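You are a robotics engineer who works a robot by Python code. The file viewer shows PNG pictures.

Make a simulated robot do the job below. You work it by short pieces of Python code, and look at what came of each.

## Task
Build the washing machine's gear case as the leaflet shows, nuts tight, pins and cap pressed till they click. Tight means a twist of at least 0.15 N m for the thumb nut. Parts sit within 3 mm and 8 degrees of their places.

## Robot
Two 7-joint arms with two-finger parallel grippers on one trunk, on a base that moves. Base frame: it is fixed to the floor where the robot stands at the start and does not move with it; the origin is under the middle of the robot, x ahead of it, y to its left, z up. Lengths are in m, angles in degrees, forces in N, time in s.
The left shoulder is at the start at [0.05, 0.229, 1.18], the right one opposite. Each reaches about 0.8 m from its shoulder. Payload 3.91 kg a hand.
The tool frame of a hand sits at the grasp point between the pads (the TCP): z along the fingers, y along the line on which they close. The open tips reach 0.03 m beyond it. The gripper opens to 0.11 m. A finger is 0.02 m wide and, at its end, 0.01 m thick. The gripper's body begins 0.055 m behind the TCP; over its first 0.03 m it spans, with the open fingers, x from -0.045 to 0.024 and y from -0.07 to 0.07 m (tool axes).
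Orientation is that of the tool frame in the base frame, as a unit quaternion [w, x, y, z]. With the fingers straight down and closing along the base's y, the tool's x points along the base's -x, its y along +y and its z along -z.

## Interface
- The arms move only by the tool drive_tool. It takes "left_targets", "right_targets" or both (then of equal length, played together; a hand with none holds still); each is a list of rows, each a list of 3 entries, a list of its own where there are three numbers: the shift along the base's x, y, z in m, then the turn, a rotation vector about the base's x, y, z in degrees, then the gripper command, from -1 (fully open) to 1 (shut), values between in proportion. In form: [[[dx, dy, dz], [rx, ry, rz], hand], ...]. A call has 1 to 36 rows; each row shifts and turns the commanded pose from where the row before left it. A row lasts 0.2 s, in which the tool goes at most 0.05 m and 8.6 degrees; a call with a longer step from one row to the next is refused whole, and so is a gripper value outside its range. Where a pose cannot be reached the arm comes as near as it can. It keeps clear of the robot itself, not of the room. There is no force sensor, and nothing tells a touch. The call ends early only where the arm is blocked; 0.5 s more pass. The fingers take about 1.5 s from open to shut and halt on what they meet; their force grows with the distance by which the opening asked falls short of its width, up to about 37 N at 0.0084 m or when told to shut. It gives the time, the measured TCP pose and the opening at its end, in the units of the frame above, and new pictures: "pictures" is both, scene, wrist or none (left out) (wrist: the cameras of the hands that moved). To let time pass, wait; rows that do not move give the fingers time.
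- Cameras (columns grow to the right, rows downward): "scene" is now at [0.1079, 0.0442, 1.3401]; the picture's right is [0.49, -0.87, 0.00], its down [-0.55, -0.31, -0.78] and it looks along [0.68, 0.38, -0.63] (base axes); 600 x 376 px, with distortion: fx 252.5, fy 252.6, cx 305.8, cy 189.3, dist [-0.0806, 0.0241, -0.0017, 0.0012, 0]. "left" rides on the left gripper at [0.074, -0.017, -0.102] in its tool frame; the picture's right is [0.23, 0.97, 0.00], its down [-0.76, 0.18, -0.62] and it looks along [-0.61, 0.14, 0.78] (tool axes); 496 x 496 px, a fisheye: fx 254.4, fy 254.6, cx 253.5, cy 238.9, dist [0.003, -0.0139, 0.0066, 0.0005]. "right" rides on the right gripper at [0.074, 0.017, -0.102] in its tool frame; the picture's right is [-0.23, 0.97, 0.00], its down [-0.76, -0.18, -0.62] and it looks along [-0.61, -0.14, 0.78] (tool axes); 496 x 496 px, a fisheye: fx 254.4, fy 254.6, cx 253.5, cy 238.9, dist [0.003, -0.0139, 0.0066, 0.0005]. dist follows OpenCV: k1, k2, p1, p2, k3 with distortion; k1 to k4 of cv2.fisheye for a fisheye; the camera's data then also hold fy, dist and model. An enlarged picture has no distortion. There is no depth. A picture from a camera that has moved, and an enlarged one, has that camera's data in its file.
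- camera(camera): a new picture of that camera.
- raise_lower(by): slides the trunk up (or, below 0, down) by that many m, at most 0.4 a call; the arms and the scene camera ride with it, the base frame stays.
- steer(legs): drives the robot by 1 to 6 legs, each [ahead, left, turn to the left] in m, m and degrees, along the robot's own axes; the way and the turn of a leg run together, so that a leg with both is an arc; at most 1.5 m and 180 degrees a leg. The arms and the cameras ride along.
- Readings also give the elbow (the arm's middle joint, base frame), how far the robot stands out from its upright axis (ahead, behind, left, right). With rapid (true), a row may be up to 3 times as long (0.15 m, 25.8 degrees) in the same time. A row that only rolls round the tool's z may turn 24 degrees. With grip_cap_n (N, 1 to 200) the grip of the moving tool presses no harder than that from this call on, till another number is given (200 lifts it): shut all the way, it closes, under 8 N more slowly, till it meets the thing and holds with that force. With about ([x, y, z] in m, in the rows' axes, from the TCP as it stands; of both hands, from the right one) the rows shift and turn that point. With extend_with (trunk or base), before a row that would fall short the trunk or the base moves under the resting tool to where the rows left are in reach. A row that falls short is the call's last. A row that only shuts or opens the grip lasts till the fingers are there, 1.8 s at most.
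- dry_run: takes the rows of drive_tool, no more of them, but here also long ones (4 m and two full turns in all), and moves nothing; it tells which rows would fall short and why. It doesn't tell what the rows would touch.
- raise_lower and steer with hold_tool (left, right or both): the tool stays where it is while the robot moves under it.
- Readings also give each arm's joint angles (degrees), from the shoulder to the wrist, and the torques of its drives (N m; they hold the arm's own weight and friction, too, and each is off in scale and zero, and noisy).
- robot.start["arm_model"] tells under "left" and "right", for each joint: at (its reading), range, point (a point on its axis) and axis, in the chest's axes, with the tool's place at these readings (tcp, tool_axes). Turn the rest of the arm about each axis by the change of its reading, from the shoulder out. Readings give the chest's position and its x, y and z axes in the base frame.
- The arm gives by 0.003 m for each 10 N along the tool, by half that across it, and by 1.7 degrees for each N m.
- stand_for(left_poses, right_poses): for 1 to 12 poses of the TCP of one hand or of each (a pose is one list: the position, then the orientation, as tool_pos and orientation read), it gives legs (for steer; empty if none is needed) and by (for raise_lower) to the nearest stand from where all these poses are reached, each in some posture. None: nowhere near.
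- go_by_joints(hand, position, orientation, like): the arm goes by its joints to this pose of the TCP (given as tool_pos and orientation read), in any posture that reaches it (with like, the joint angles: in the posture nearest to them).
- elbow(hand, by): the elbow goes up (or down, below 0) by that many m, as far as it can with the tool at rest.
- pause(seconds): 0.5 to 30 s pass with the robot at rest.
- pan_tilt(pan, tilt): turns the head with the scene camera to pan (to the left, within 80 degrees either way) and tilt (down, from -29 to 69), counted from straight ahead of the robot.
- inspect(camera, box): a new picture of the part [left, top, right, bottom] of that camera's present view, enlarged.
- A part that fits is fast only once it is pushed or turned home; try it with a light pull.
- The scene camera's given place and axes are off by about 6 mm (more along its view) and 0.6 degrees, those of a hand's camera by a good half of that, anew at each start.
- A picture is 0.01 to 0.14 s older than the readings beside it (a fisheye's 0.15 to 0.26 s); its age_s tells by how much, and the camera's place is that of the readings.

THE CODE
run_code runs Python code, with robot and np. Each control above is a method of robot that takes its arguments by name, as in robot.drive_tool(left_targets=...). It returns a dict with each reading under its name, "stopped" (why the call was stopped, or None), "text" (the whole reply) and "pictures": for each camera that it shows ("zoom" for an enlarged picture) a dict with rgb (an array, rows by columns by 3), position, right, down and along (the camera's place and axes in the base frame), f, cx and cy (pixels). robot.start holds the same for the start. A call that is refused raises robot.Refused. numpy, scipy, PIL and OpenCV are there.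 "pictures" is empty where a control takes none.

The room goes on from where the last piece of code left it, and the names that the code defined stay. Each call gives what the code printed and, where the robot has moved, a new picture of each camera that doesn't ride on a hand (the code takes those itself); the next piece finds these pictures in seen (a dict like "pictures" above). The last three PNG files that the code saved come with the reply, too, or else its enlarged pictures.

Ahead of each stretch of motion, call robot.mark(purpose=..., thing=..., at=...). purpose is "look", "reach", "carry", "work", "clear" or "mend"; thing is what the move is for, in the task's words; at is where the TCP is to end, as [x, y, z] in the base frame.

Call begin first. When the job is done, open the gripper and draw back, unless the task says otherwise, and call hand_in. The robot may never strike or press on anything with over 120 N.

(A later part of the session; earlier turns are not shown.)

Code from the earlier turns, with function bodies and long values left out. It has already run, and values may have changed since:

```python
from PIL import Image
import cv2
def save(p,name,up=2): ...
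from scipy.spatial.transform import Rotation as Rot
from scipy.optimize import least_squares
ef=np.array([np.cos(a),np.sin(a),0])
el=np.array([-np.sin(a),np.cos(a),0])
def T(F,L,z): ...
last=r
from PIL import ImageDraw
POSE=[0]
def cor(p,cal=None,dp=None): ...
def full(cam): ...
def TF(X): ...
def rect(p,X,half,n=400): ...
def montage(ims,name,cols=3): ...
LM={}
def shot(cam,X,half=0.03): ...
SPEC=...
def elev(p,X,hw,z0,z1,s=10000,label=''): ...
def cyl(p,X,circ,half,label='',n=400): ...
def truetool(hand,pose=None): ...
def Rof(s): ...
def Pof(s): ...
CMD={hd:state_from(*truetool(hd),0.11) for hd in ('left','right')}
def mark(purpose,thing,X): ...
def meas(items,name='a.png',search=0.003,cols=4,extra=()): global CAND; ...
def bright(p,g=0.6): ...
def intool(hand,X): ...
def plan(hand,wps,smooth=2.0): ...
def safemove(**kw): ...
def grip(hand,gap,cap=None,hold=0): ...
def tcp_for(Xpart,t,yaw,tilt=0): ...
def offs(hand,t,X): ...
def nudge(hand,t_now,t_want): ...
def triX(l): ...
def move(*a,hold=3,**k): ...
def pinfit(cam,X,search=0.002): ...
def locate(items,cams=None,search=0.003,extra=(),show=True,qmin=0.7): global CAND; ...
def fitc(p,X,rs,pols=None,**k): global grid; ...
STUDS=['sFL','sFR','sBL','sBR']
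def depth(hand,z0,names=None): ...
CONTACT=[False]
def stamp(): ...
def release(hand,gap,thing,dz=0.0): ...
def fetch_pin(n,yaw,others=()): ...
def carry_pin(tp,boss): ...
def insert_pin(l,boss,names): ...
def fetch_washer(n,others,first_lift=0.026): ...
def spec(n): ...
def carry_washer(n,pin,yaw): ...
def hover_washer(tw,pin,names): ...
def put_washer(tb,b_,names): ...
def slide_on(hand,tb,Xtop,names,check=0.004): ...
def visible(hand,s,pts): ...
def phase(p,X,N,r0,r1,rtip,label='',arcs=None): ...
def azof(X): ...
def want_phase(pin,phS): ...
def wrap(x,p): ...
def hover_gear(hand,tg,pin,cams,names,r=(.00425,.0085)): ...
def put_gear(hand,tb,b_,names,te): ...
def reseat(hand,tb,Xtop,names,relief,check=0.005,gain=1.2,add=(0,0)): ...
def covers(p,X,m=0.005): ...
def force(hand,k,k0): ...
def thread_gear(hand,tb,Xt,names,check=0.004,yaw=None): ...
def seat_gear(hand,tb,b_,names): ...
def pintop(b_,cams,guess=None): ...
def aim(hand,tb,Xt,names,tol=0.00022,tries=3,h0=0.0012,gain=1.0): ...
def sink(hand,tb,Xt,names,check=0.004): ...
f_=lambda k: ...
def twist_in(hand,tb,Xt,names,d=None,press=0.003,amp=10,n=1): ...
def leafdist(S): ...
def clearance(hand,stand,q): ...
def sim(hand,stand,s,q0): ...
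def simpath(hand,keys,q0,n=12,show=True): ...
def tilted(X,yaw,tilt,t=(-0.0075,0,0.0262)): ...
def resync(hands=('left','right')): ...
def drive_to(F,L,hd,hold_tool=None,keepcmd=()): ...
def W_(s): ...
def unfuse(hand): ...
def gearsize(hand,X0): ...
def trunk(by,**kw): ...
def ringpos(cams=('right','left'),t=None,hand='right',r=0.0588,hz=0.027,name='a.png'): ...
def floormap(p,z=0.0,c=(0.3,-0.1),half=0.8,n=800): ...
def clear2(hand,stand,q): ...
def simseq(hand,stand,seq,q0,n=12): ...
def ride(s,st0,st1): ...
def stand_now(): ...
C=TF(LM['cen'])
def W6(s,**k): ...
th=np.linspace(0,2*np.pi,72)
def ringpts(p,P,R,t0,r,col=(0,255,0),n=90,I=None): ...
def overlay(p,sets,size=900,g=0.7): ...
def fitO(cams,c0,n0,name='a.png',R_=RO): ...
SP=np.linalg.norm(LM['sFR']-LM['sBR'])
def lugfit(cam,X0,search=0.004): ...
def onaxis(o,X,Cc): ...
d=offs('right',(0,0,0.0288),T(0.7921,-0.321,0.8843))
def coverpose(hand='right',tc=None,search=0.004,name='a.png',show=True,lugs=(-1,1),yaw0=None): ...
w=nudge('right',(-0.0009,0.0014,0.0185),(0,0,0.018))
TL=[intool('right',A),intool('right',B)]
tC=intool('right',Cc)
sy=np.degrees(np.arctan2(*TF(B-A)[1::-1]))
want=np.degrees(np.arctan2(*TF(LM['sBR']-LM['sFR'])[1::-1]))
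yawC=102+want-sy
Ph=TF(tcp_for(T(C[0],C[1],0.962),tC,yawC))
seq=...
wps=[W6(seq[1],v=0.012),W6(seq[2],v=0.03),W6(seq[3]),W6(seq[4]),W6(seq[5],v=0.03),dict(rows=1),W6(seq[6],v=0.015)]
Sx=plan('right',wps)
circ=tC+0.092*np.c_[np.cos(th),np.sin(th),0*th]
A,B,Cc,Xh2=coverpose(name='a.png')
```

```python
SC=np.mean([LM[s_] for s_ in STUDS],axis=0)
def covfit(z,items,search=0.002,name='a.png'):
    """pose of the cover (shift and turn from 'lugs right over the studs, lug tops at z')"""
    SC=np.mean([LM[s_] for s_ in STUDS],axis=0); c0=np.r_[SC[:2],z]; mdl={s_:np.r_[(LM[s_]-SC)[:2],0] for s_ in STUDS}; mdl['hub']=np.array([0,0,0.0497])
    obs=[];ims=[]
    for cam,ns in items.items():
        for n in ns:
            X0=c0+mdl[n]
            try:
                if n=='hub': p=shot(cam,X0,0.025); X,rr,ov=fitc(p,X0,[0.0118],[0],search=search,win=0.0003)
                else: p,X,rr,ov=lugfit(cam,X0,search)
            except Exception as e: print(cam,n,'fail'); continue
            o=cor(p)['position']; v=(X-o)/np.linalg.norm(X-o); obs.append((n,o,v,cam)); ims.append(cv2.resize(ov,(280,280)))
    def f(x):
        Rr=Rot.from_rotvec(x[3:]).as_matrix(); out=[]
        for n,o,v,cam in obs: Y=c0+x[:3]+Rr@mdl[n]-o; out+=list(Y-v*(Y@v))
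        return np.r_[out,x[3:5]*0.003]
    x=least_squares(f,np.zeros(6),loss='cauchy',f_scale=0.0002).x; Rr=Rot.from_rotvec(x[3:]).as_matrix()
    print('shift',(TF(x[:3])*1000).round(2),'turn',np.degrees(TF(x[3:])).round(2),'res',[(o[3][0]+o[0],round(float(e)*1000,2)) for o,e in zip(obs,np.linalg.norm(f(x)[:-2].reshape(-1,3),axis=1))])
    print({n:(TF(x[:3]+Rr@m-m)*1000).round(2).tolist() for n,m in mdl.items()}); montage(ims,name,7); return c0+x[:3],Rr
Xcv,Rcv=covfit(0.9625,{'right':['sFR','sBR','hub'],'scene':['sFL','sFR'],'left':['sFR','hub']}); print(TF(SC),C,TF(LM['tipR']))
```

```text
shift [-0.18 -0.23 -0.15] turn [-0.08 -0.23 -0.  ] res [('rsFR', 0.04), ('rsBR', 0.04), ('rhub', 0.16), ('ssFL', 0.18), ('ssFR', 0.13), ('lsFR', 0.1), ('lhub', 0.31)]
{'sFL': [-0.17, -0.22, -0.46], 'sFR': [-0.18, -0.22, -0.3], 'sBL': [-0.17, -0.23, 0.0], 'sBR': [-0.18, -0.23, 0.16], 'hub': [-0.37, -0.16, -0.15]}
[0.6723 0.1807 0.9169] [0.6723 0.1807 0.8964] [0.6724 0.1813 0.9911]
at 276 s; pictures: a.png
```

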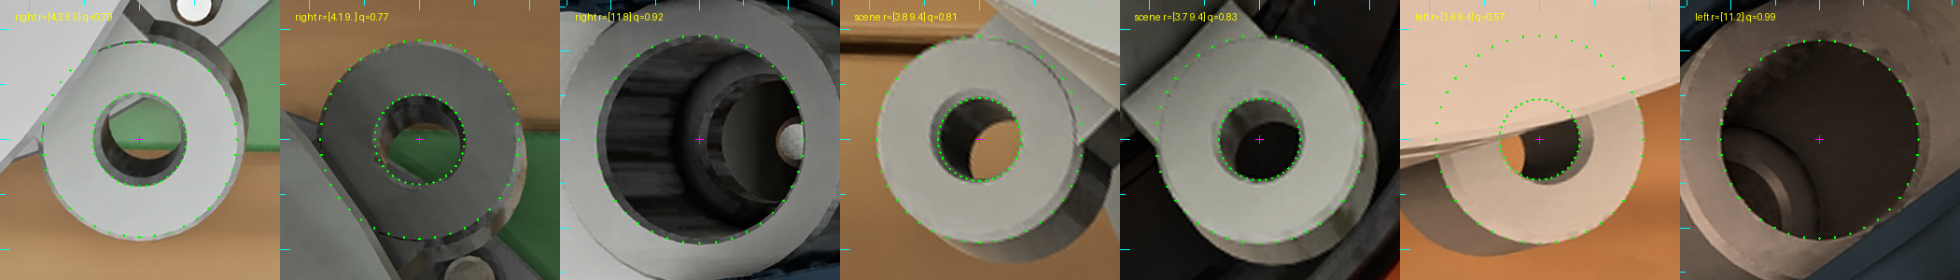

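```python
k0=POSE[0]; CONTACT[0]=True
move(right=[dict(dF=0.0004,dL=0.0006,dz=-0.012,v=0.008),dict(dz=-0.011,v=0.003)],smooth=1)
CONTACT[0]=False
locate({'right':['sFR','sBR'],'scene':['sFL','sFR'],'left':['sFL','sFR']},show=False,search=0.004,qmin=0.8)
print(force('right',POSE[0],k0))
Xcv,Rcv=covfit(0.9395,{'right':['sFR','sBR','hub'],'scene':['sFL','sFR'],'left':['sFR','hub']})
montage([cv2.resize(bright(shot(c_,T(C[0],C[1],0.98),0.03),0.8)['rgb'],(660,660)) for c_ in ('right','left')],'b.png',3)
```

```text
right cmd [  0.6725   0.1818   1.0072 102.7078   0.       0.       0.    ] | meas-cmd mm [-0.1 -1.4  1.7] deg [-0.2 -0.  -0.2] gap 0.0323 q [81, 13, -88, 98, 81, -91, 7]
right []
scene [('sFL', [-0.1, -0.2])]
left []
BA rms 0.39 [('right', 14, 'bR', 1.5), ('scene', 0, 'bR', 1.4), ('right', 15, 'bR', 1.3), ('scene', 0, 'cFL', 1.3)]
(array([-0.0992, -0.1664,  0.3388]), array([ 0.27,  0.11, -0.06,  0.27, -0.01, -0.02,  0.  ]))
shift [ 0.33 -0.64  1.06] turn [-0.06 -0.07 -0.01] res [('rsFR', 0.2), ('rsBR', 0.14), ('rhub', 0.03), ('ssFL', 0.24), ('ssFR', 0.24), ('lsFR', 0.2), ('lhub', 0.3)]
{'sFL': [0.33, -0.63, 0.94], 'sFR': [0.32, -0.63, 1.05], 'sBL': [0.33, -0.65, 1.08], 'sBR': [0.32, -0.65, 1.19], 'hub': [0.26, -0.59, 1.06]}
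at 278 s; pictures: scene, a.png, b.png
```

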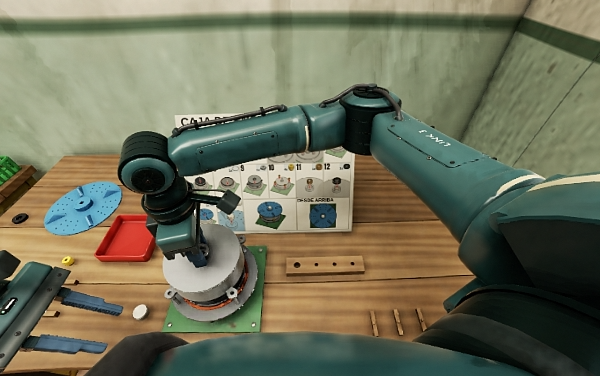

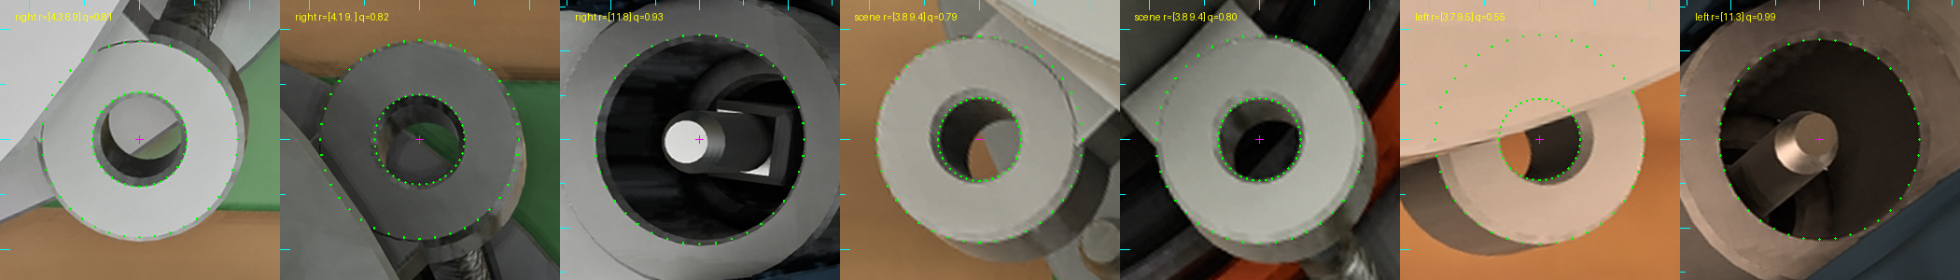

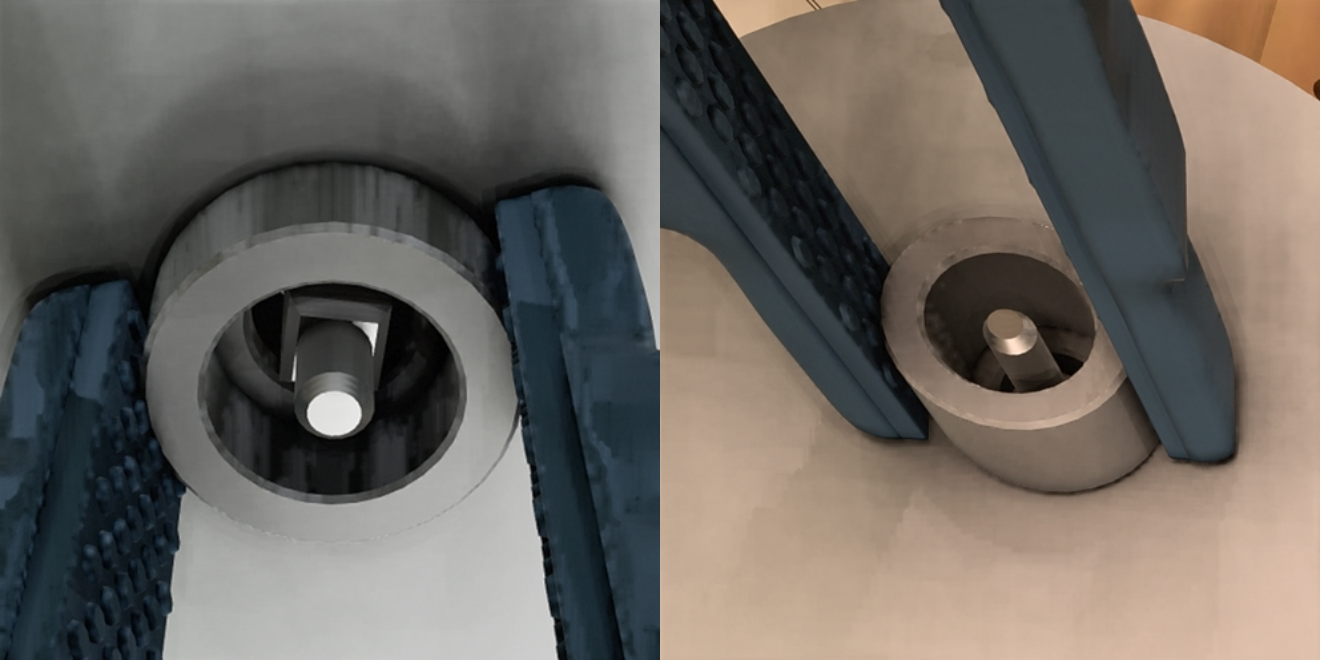

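```python
SPEC['tipR']=([0.0024],[-1])
l=[];lh=[]
for cam in ('right','left'):
    p=shot(cam,LM['tipR'],0.018); X,rr,ov=fitc(p,LM['tipR'],[0.0024],[0],search=0.003); l.append((p,X))
    X2,rr2,ov2=fitc(p,Xcv+[0,0,0.0497],[0.0118] if cam=='right' else [0.0113],[0],search=0.002,win=0.0003); lh.append((p,X2)); print(cam,(TF(X)-TF(LM['tipR']))*1000,rr,(TF(X2)-TF(X))*1000)
Xt_=triX(l); Xh_=triX(lh); print('hub-tip',(TF(Xh_)-TF(Xt_))*1000)
meas({'scene':['sFL','sFR'],'left':['sFL','sFR','sBL']},search=0.002,cols=5)
```

```text
right [-0.0799 -0.2294  0.    ] [0.0024] [ 0.214  -0.9811 -0.8207]
left [ 0.4846 -0.4003  0.    ] [0.0024] [ 0.025  -1.1623 -0.8207]
tri [0.6725 0.1811 0.9913] resid mm [0.21 0.21]
tri [0.6726 0.18   0.9905] resid mm [0.09 0.09]
hub-tip [ 0.1097 -1.0908 -0.7603]
0 sFL scene [0.02 0.01]
1 sFR scene [2.43 2.25]
2 sFL left [-1.63  1.83]
3 sFR left [ 0.11 -1.  ]
4 sBL left [ 0.67 -0.92]
at 278 s; pictures: a.png
```

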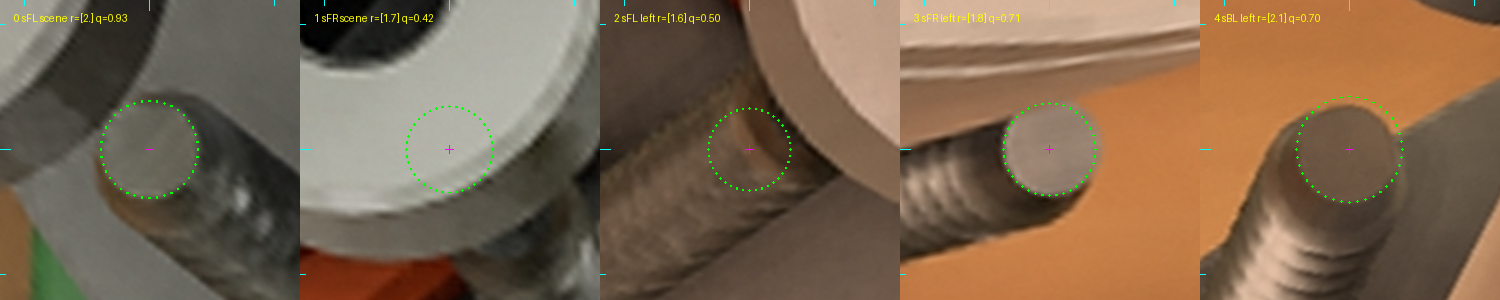

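```python
def hubtip(zl):
    l=[];lh=[]
    for cam in ('right','left'):
        p=shot(cam,LM['tipR']-[0,0,0.008],0.026); X,rr,ov=fitc(p,LM['tipR'],[0.0024],[0],search=0.003); l.append((p,X))
        X2,rr2,ov2=fitc(p,T(C[0],C[1],zl+0.0497),[0.0118] if cam=='right' else [0.0113],[0],search=0.003,win=0.0003); lh.append((p,X2))
    Xt_=triX(l); Xh_=triX(lh); print('hub-tip',((TF(Xh_)-TF(Xt_))*1000).round(2),'lug top z %.4f'%(Xh_[2]-0.0497)); return Xt_,Xh_
CONTACT[0]=True
move(right=[dict(dF=-0.0002,dL=0.001,dz=-0.003,v=0.004),dict(dz=-0.010,v=0.005)],smooth=1)
CONTACT[0]=False; print(force('right',POSE[0],k0))
locate({'right':['tipR'],'left':['tipR']},show=False,search=0.004,qmin=0.8)
hubtip(0.9275)
Xcv,Rcv=covfit(0.9275,{'right':['sFR','sBR','hub'],'scene':['sFL','sFR'],'left':['sFR','hub']})
```

```text
right cmd [  0.6723   0.1828   0.9942 102.7078   0.       0.       0.    ] | meas-cmd mm [ 0.3 -0.4  2.2] deg [-0.2 -0.  -0.2] gap 0.0323 q [80, 13, -90, 97, 80, -90, 7]
(array([-0.1686, -0.3506,  0.56  ]), array([ 0.33,  0.57, -0.04,  0.48,  0.  , -0.02, -0.01]))
right []
left []
BA rms 0.39 [('right', 14, 'bR', 1.5), ('scene', 0, 'bR', 1.4), ('right', 15, 'bR', 1.3), ('scene', 0, 'cFL', 1.3)]
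tri [0.6723 0.1815 0.9916] resid mm [0.1 0.1]
tri [0.6726 0.182  0.9769] resid mm [0.03 0.03]
hub-tip [  0.26   0.56 -14.66] lug top z 0.9272
shift [ 0.41  1.   -0.59] turn [-0.44 -0.46 -0.11] res [('rsFR', 0.12), ('rsBR', 0.06), ('rhub', 0.32), ('ssFL', 0.2), ('ssFR', 0.26), ('lsFR', 0.37), ('lhub', 0.94)]
{'sFL': [0.53, 1.1, -1.5], 'sFR': [0.31, 1.11, -0.63], 'sBL': [0.52, 0.89, -0.54], 'sBR': [0.3, 0.9, 0.33], 'hub': [0.01, 1.38, -0.59]}
at 279 s; pictures: scene, a.png
```

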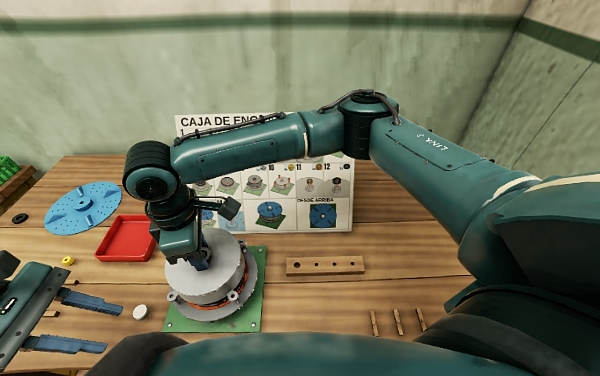

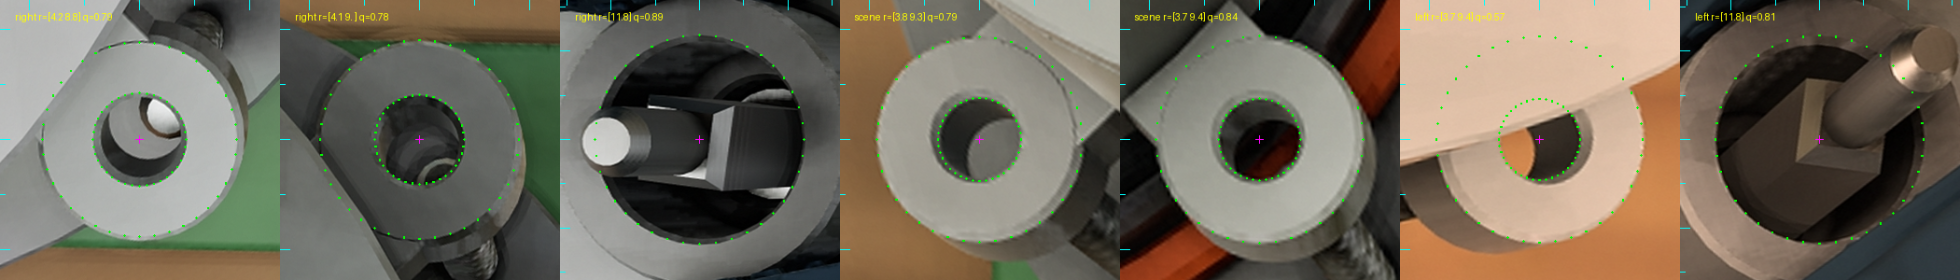

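```python
CONTACT[0]=True
move(right=[dict(dF=-0.0003,dL=-0.0008,rows=1),dict(dz=-0.009,v=0.002)],smooth=1)
CONTACT[0]=False; print(force('right',POSE[0],k0))
hubtip(0.9185)
Xcv,Rcv=covfit(0.9185,{'right':['sFR','sBR','hub'],'scene':['sFL','sFR'],'left':['sFR','hub']})
```

```text
right cmd [  0.672    0.182    0.9852 102.7078   0.       0.       0.    ] | meas-cmd mm [-0.  -0.6  0.4] deg [-0.2 -0.  -0.2] gap 0.0323 q [79, 13, -90, 97, 79, -89, 7]
(array([-0.3191,  0.0528,  0.1478]), array([ 0.07,  0.51, -0.08,  0.61,  0.03,  0.06,  0.  ]))
tri [0.6725 0.1808 0.991 ] resid mm [0.27 0.27]
tri [0.6716 0.1809 0.9674] resid mm [0.15 0.15]
hub-tip [ -0.87   0.09 -23.6 ] lug top z 0.9177
shift [-0.76  0.24 -0.96] turn [-0.07 -0.15 -0.06] res [('rsFR', 0.11), ('rsBR', 0.08), ('rhub', 0.01), ('ssFL', 0.24), ('ssFR', 0.16), ('lsFR', 0.33), ('lhub', 0.78)]
{'sFL': [-0.7, 0.3, -1.18], 'sFR': [-0.82, 0.31, -1.04], 'sBL': [-0.7, 0.18, -0.88], 'sBR': [-0.82, 0.18, -0.74], 'hub': [-0.89, 0.31, -0.96]}
at 282 s; pictures: scene, a.png
```

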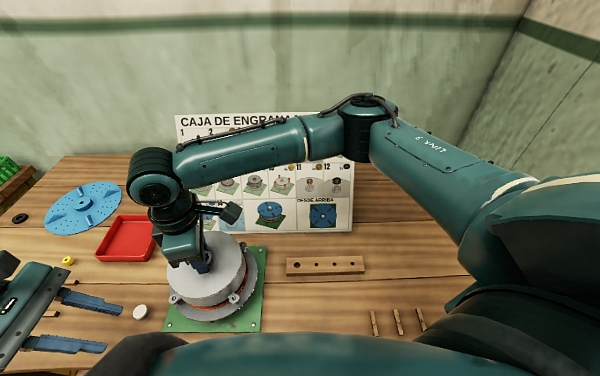

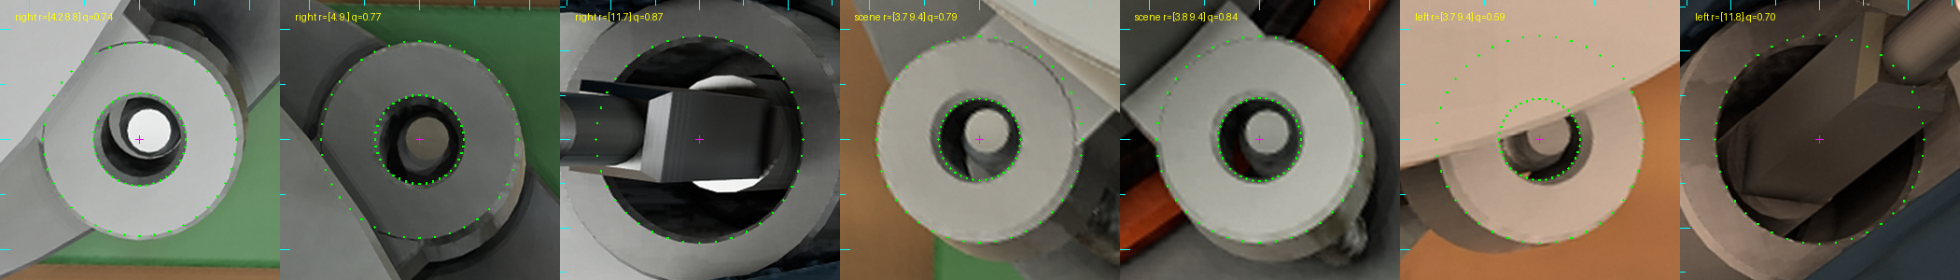

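```python
CONTACT[0]=True
move(right=[dict(dF=0.0006,dL=-0.0003,dz=-0.004,v=0.004),dict(dz=-0.009,v=0.005),dict(dz=-0.004,v=0.002)],smooth=1)
CONTACT[0]=False; print(force('right',POSE[0],k0))
locate({'right':['sFR','sBR'],'scene':['sFL','sFR'],'left':['sFL','sFR']},show=False,search=0.004,qmin=0.6)
Xcv,Rcv=covfit(0.902,{'right':['sFR','sBR','hub'],'scene':['sFL','sFR'],'left':['sFR']})
montage([cv2.resize(bright(shot(c_,T(C[0]-0.06,C[1],0.90),0.07),0.8)['rgb'],(900,900)) for c_ in ('scene','left')],'b.png',3)
```

```text
right cmd [  0.6726   0.1817   0.9682 102.7078   0.       0.       0.    ] | meas-cmd mm [-1.6  0.2  2.8] deg [-0.2 -0.  -0.2] gap 0.0323 q [77, 13, -91, 96, 77, -87, 6]
(array([-1.1922,  0.3912, -1.3409]), array([-0.67, -0.14, -0.66,  0.87,  0.16,  0.07, -0.03]))
right [('sFR', [-0.7, 0.3])]
scene [('sFL', [-0.1, -0.2]), ('sFR', [-0.1, -0.1])]
left [('sFL', [0.1, -0.7]), ('sFR', [0.0, -0.8])]
BA rms 0.39 [('right', 14, 'bR', 1.5), ('scene', 0, 'bR', 1.4), ('right', 15, 'bR', 1.3), ('scene', 0, 'cFL', 1.3)]
shift [-0.31  0.72 -1.5 ] turn [-0.2   0.08 -0.08] res [('rsFR', 0.08), ('rsBR', 0.84), ('rhub', 0.76), ('ssFL', 0.06), ('ssFR', 0.18), ('lsFR', 0.92)]
{'sFL': [-0.23, 0.8, -1.62], 'sFR': [-0.39, 0.8, -1.22], 'sBL': [-0.24, 0.64, -1.78], 'sBR': [-0.39, 0.65, -1.38], 'hub': [-0.24, 0.89, -1.5]}
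at 283 s; pictures: scene, a.png, b.png
```

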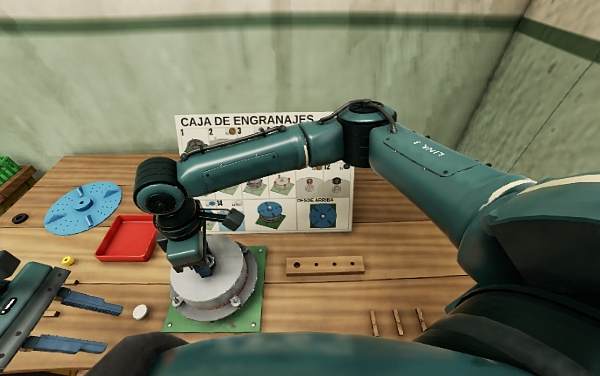

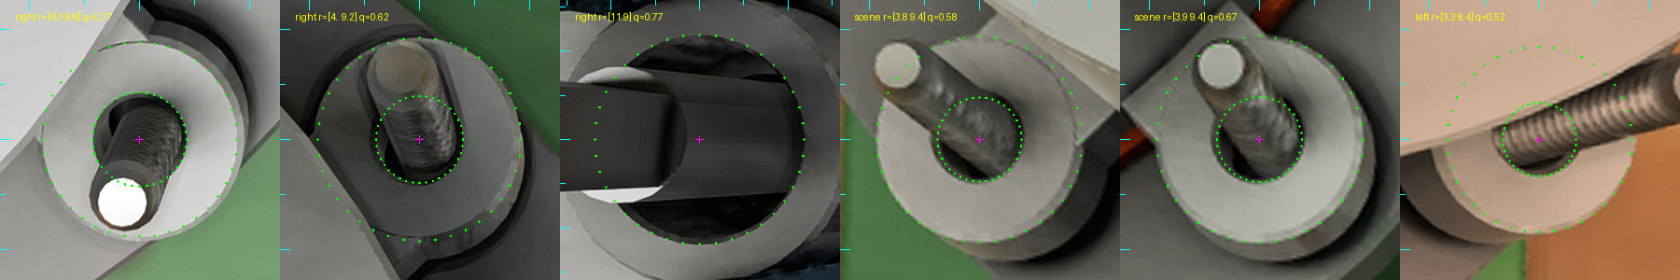

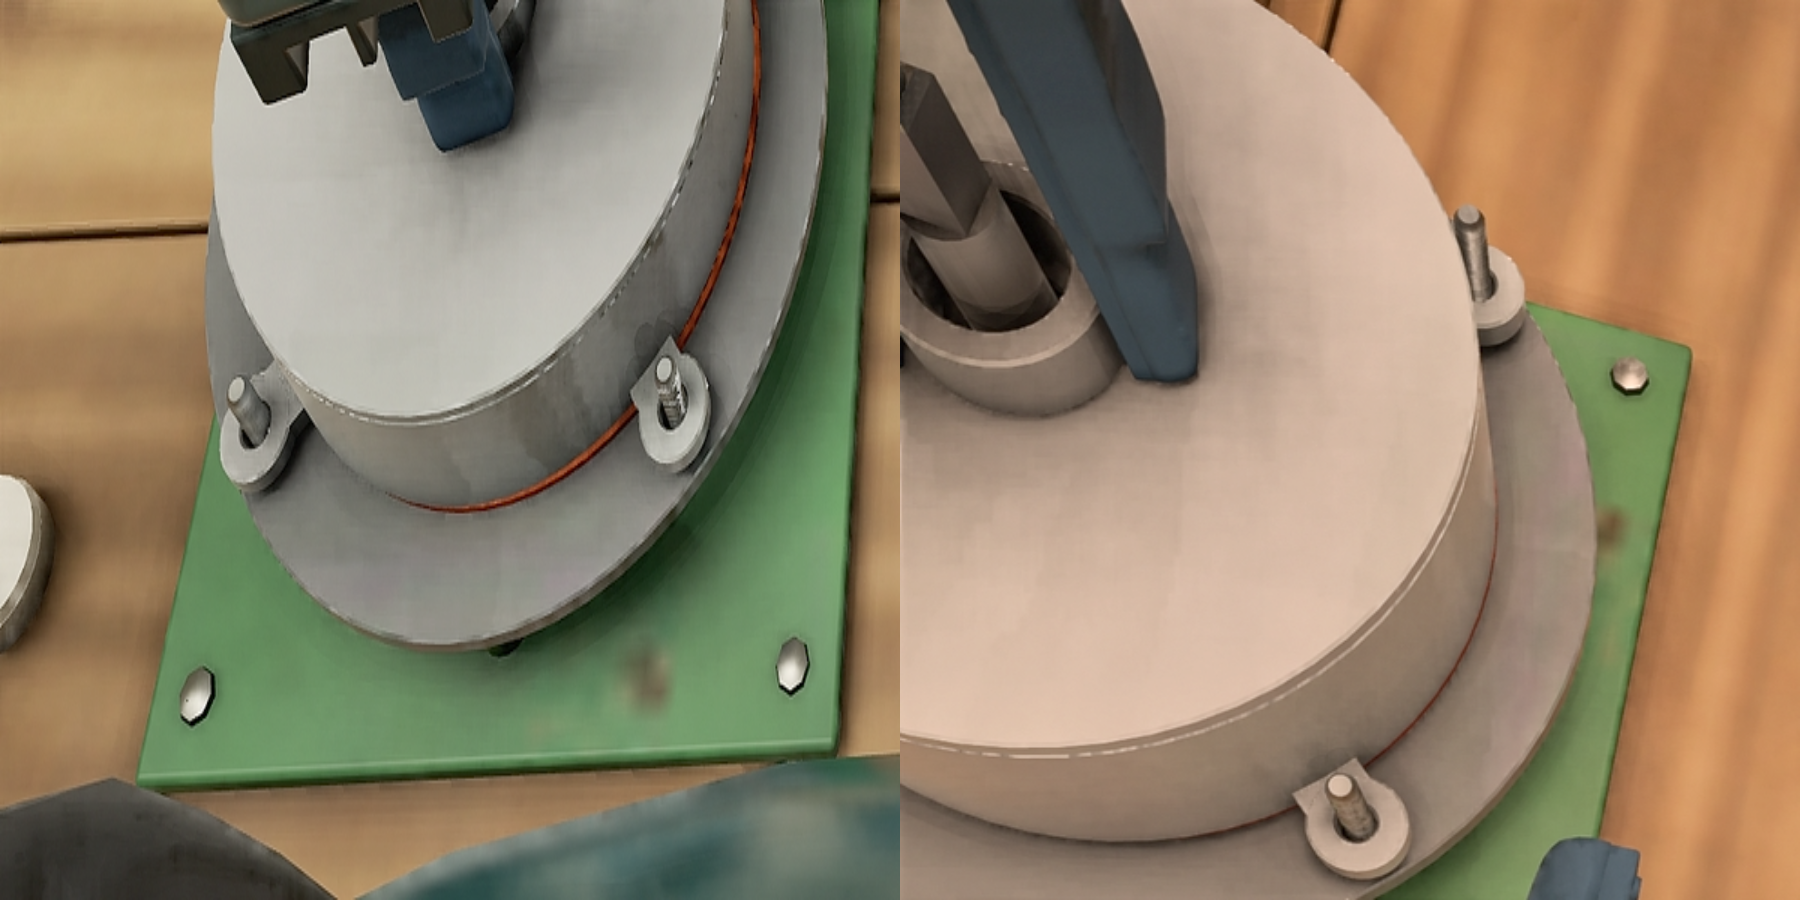

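```python
CONTACT[0]=True
move(right=[dict(dF=0.0005,dL=-0.0006,rows=1),dict(dz=-0.0015,rows=2)],smooth=0)
CONTACT[0]=False; print(force('right',POSE[0],k0))
locate({'right':['sFR','sBR'],'scene':['sFL','sFR'],'left':['sFL','sFR']},show=False,search=0.004,qmin=0.6)
Xcv,Rcv=covfit(0.901,{'right':['sFR','sBR','hub'],'scene':['sFL','sFR'],'left':['sFL']})
l=[];ims=[]
for cam in ('right','left'):
    p=shot(cam,LM['tipR'],0.012); X,rr,ov=fitc(p,LM['tipR'],[0.0024],[0],search=0.003); l.append((p,X))
    p=shot(cam,T(C[0],C[1],0.9507),0.026); ims.append(cyl(bright(p,0.7),T(C[0],C[1],0.9507),[(0.9507,0.0118),(0.9507,0.0164),(0.961,0.007),(0.9387,0.007)],0.022,n=800))
Xt_=triX(l); print((TF(Xt_)-C)*1000); montage(ims,'b.png',2)
```

```text
right cmd [  0.6731   0.1811   0.9667 102.7078   0.       0.       0.    ] | meas-cmd mm [-1.9  0.6  4.3] deg [-0.2 -0.  -0.2] gap 0.0323 q [77, 13, -91, 96, 77, -87, 6]
(array([-1.8717, -2.0605, -5.7475]), array([-2.09,  0.46, -2.72,  0.16,  0.28, -0.43, -0.01]))
right [('sFR', [-0.7, 0.3])]
scene [('sFL', [-0.1, -0.1]), ('sFR', [-0.1, -0.0])]
left [('sFL', [0.3, -0.7]), ('sFR', [0.2, -1.0])]
BA rms 0.39 [('right', 14, 'bR', 1.5), ('scene', 0, 'bR', 1.4), ('right', 15, 'bR', 1.3), ('scene', 0, 'cFL', 1.3)]
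shift [-0.22  0.61 -0.56] turn [-0.08  0.12  0.  ] res [('rsFR', 0.04), ('rsBR', 1.1), ('rhub', 0.77), ('ssFL', 0.1), ('ssFR', 0.24), ('lsFL', 0.13)]
{'sFL': [-0.22, 0.6, -0.52], 'sFR': [-0.22, 0.6, -0.35], 'sBL': [-0.23, 0.61, -0.77], 'sBR': [-0.22, 0.61, -0.59], 'hub': [-0.11, 0.68, -0.56]}
tri [0.6725 0.182  0.9911] resid mm [0.25 0.25]
[ 0.2685  1.3049 94.7029]
at 285 s; pictures: scene, a.png, b.png
```

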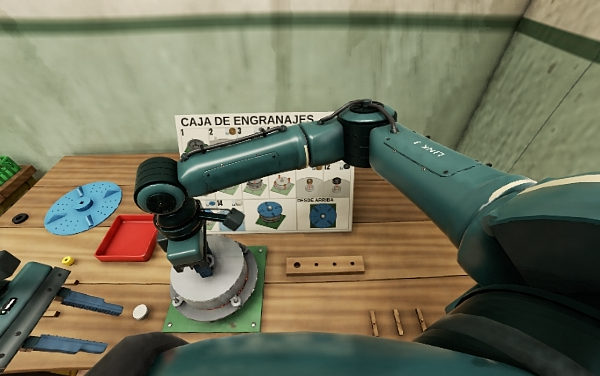

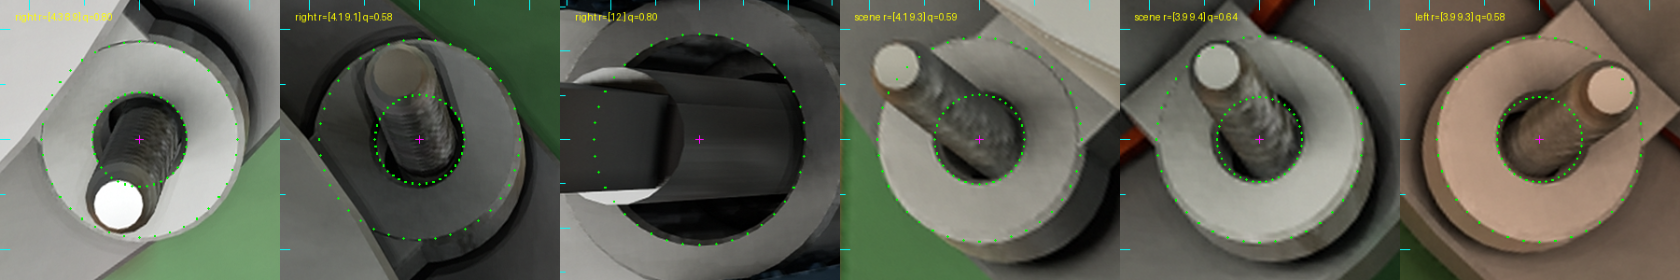

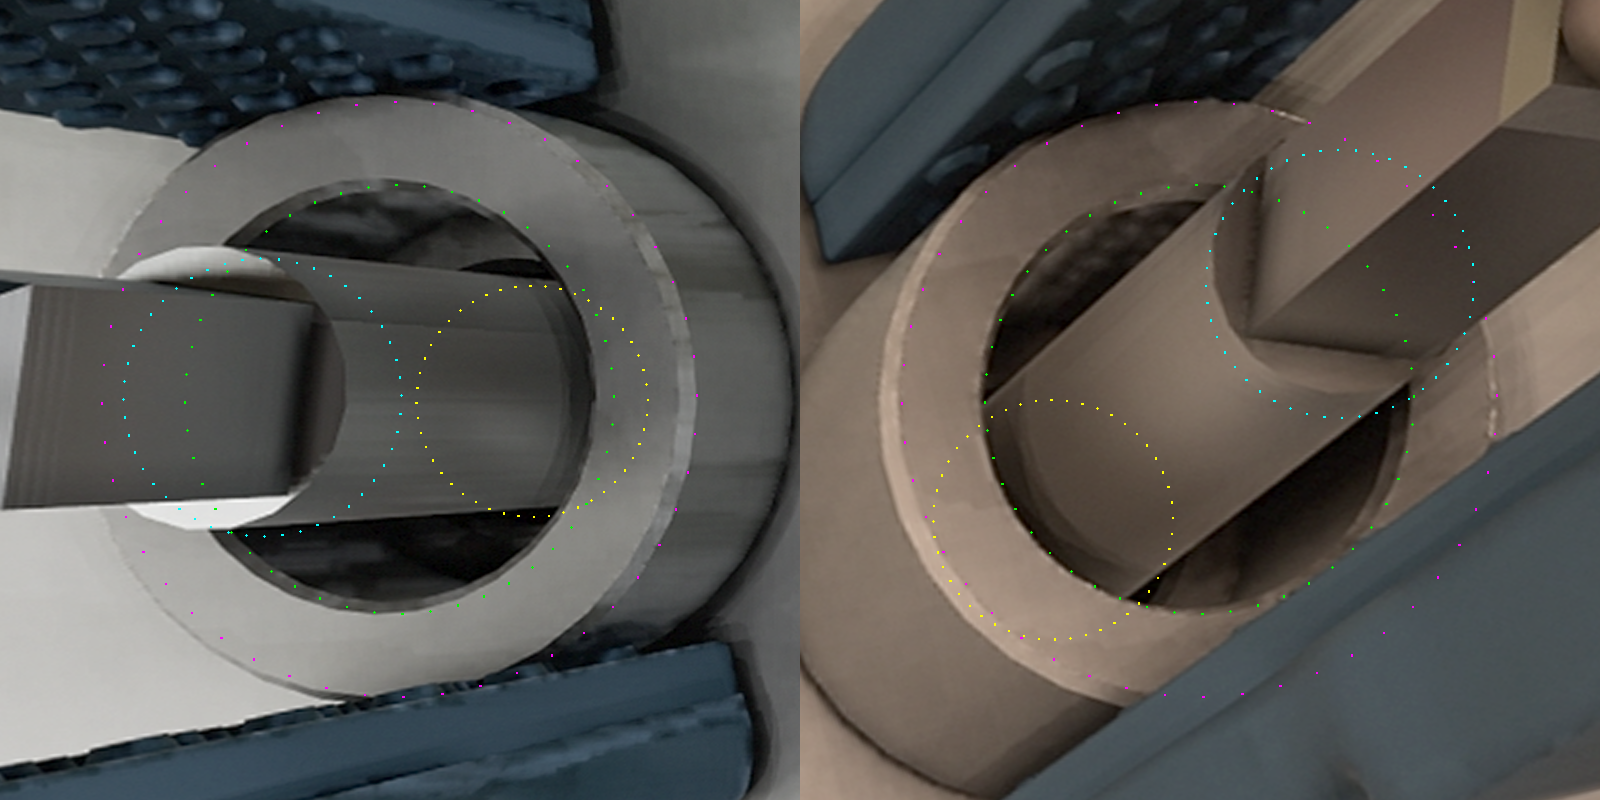

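```python
mark('clear','cover',Pof(CMD['right'])+[0,0,0.07])
move(right=[dict(dz=0.0017,dF=-0.0005,gap=0.038,rows=1),dict(gap=0.046,rows=1),dict(z=1.04,v=0.03)],smooth=1)
locate({'right':STUDS,'scene':['sFL','sFR'],'left':['sFL','sFR']},show=False,search=0.004,qmin=0.6)
ims=[bright(shot(c_,LM['nutA']-[0,0,0.008],0.025),0.8)['rgb'] for c_ in ('left','scene')]+[bright(shot('scene',LM['nutB']-[0,0,0.008],0.025),0.8)['rgb']]
montage([cv2.resize(i,(660,660)) for i in ims],'a.png',3)
f=full('scene'); save(f,'b.png',2)
montage([cv2.resize(bright(shot('right',LM[s_]-[0,0,0.008],0.03),0.8)['rgb'],(660,660)) for s_ in ('sFR','sBR')]+[cv2.resize(bright(shot('left',LM['sFL']-[0,0,0.008],0.03),0.8)['rgb'],(660,660))],'c.png',3)
```

```text
right cmd [  0.6726   0.1811   1.04   102.7078   0.       0.       0.046 ] | meas-cmd mm [ 0.6 -0.2  0.3] deg [-0.2  0.1 -0.1] gap 0.0459 q [84, 14, -86, 99, 84, -93, 8]
right [('sFR', [0.4, 0.1]), ('sBR', [0.2, 0.3])]
scene [('sFL', [-0.0, -0.2]), ('sFR', [-0.0, -0.1])]
left [('sFL', [0.3, 0.2]), ('sFR', [0.4, 0.4])]
BA rms 0.39 [('right', 14, 'bR', 1.5), ('scene', 0, 'bR', 1.4), ('right', 15, 'bR', 1.3), ('scene', 0, 'cFL', 1.3)]
at 287 s; pictures: scene, a.png, b.png, c.png
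```

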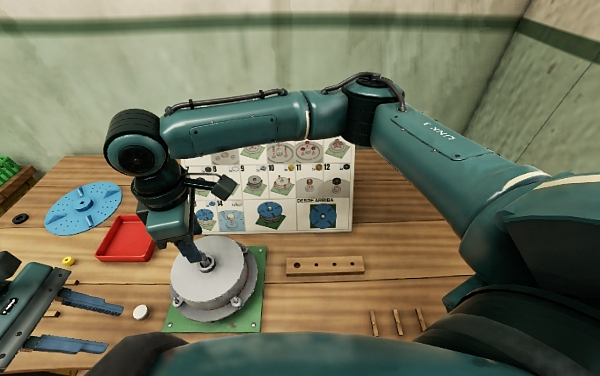

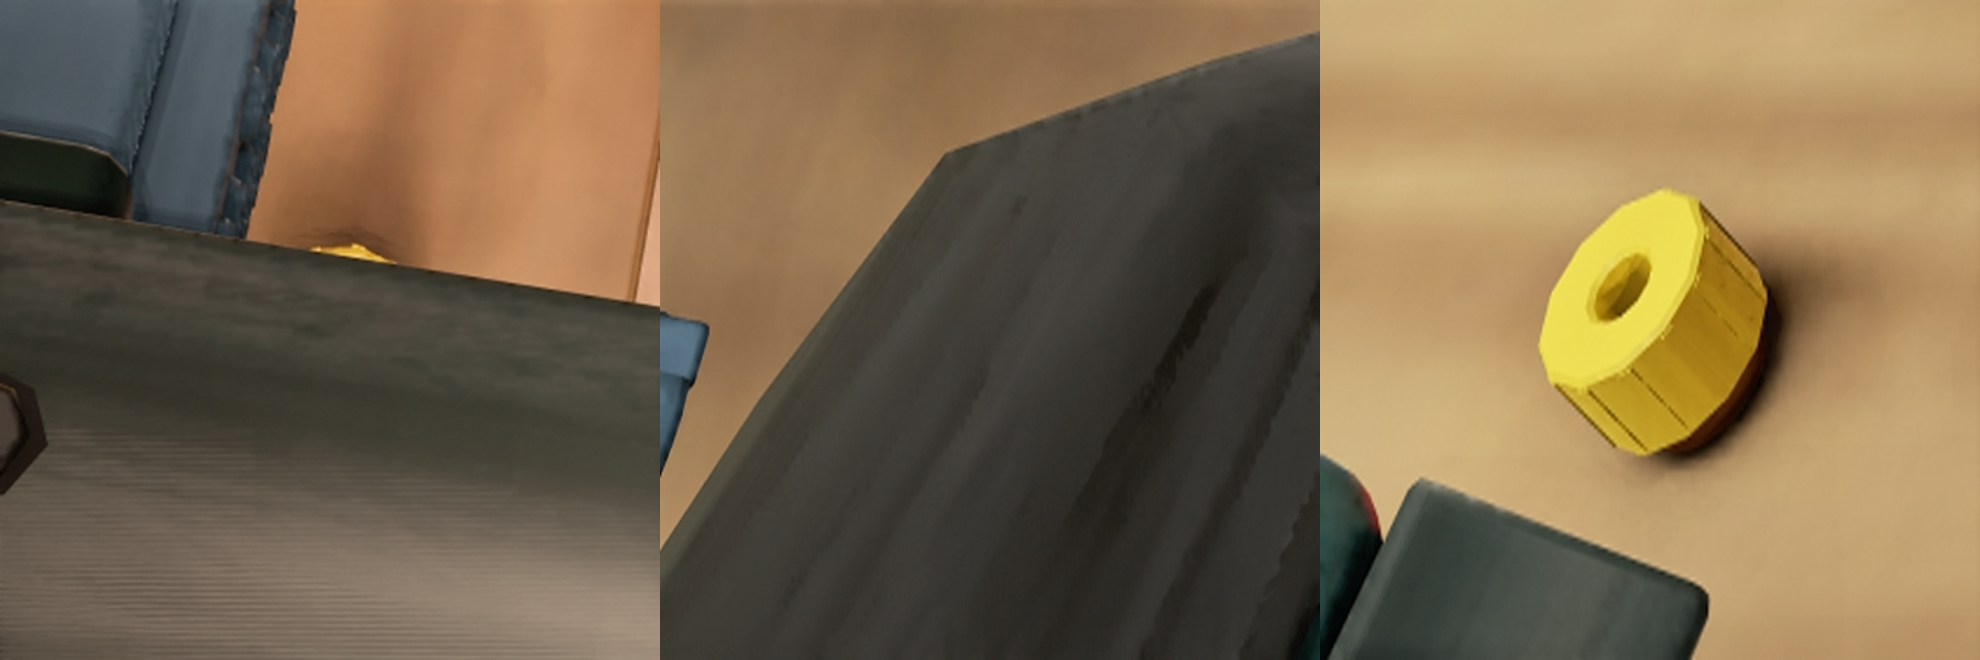

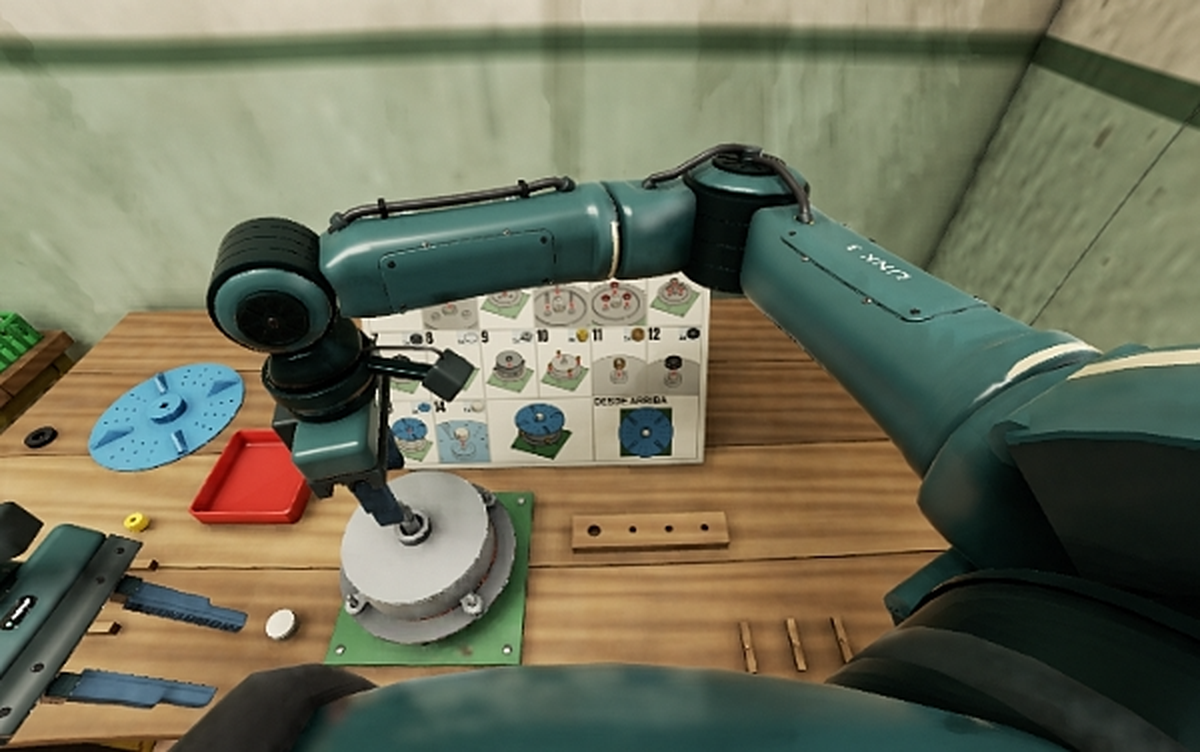

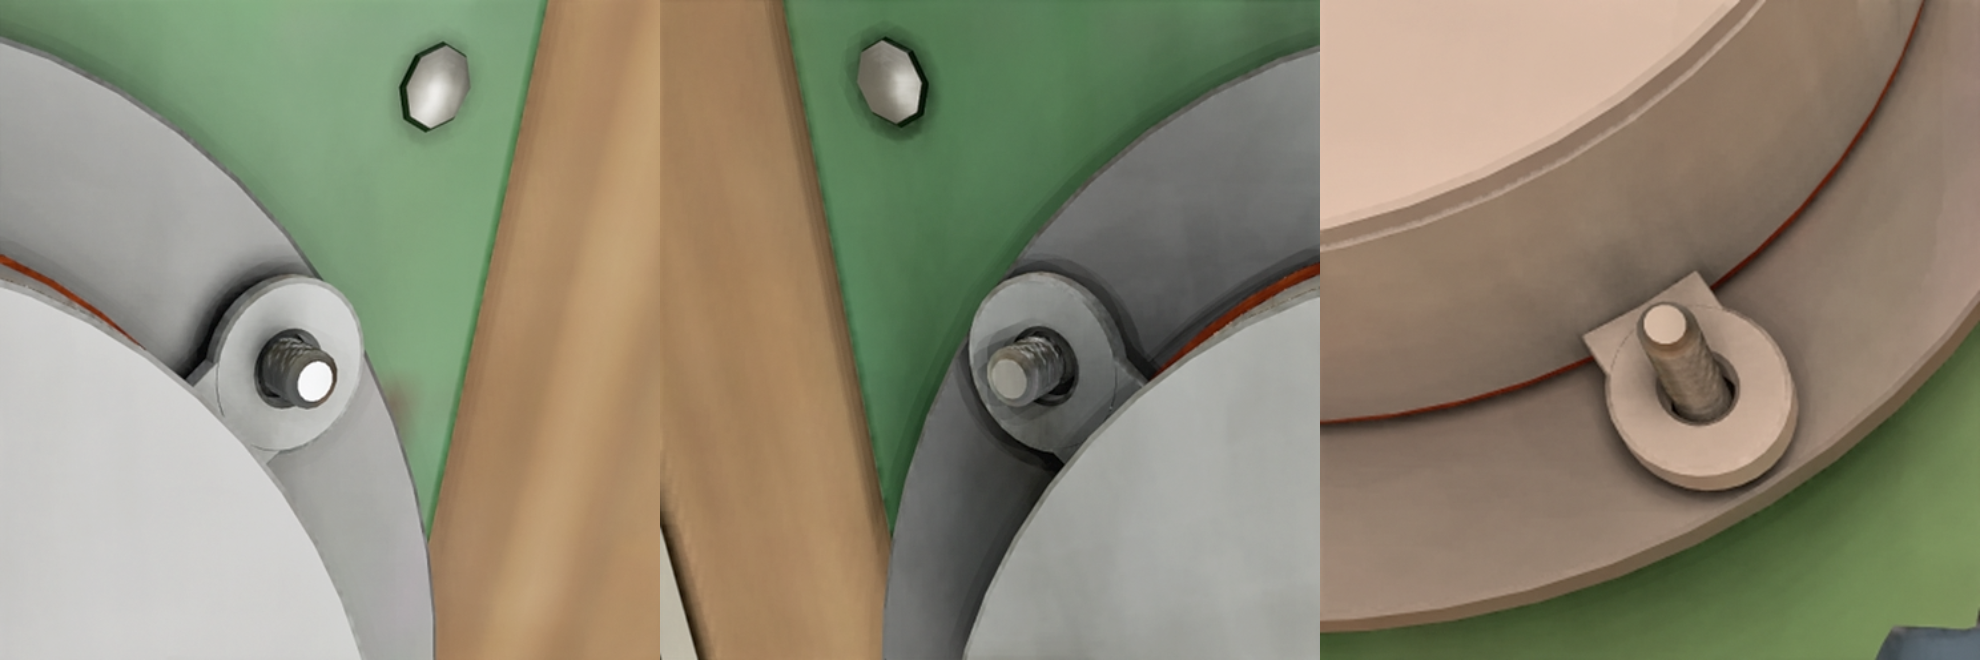

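```python
z=robot.inspect(camera='scene',box=[262,160,312,200])['pictures']['zoom']; z2=robot.inspect(camera='scene',box=[248,198,298,238])['pictures']['zoom']
montage([cv2.resize(z['rgb'],(950,760),interpolation=cv2.INTER_CUBIC),cv2.resize(z2['rgb'],(950,760),interpolation=cv2.INTER_CUBIC)],'a.png',2)
XC=T(C[0]-0.0001,C[1]+0.00065,0.9005)
p=shot('left',LM['sFL']-[0,0,0.0],0.05); p2=shot('scene',LM['sFR'],0.05)
ims=[]
for q_,s_ in ((p,'sFL'),(p2,'sFR')):
    X=LM[s_].copy(); X[2]=0.9005
    im=rect(bright(q_,0.8),X,0.035,950); I=Image.fromarray(im); D=ImageDraw.Draw(I); o=cor(q_)['position']; s=474.5/0.035
    for (zz,r_,col,cc) in ((0.9005,0.070,(0,255,0),XC),(0.8955,0.070,(255,0,255),XC),(0.9375,0.0714,(0,255,255),XC),(0.9005,0.010,(255,255,0),X)):
        for t in np.linspace(0,2*np.pi,240 if r_>0.05 else 40):
            Pp=np.array([cc[0]+r_*np.cos(t),cc[1]+r_*np.sin(t),zz]); Pp=o+(Pp-o)*(X[2]-o[2])/(zz-o[2])-X; x=474.5-Pp@el*s;y=474.5-Pp@ef*s; D.ellipse([x-1,y-1,x+1,y+1],fill=col)
    ims.append(np.array(I))
montage(ims,'b.png',2)
pb=shot('scene',LM['nutB']-[0,0,0.008],0.02); Xn,rr,ov=fitc(pb,LM['nutB'],[0.0033,0.0098],[0,0],search=0.004); print(TF(Xn),rr)
montage([cyl(bright(pb,0.8),Xn,[(Xn[2],0.01),(Xn[2]-0.012,0.01),(0.8395,0.008)],0.03,n=700),cv2.resize(elev(bright(pb,0.8),Xn,0.02,0.825,0.875,s=14000),(560,700))],'c.png',2)
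```

```text
[0.7366 0.5689 0.8575] [0.0033 0.0096]
at 287 s; pictures: a.png, b.png, c.png
```

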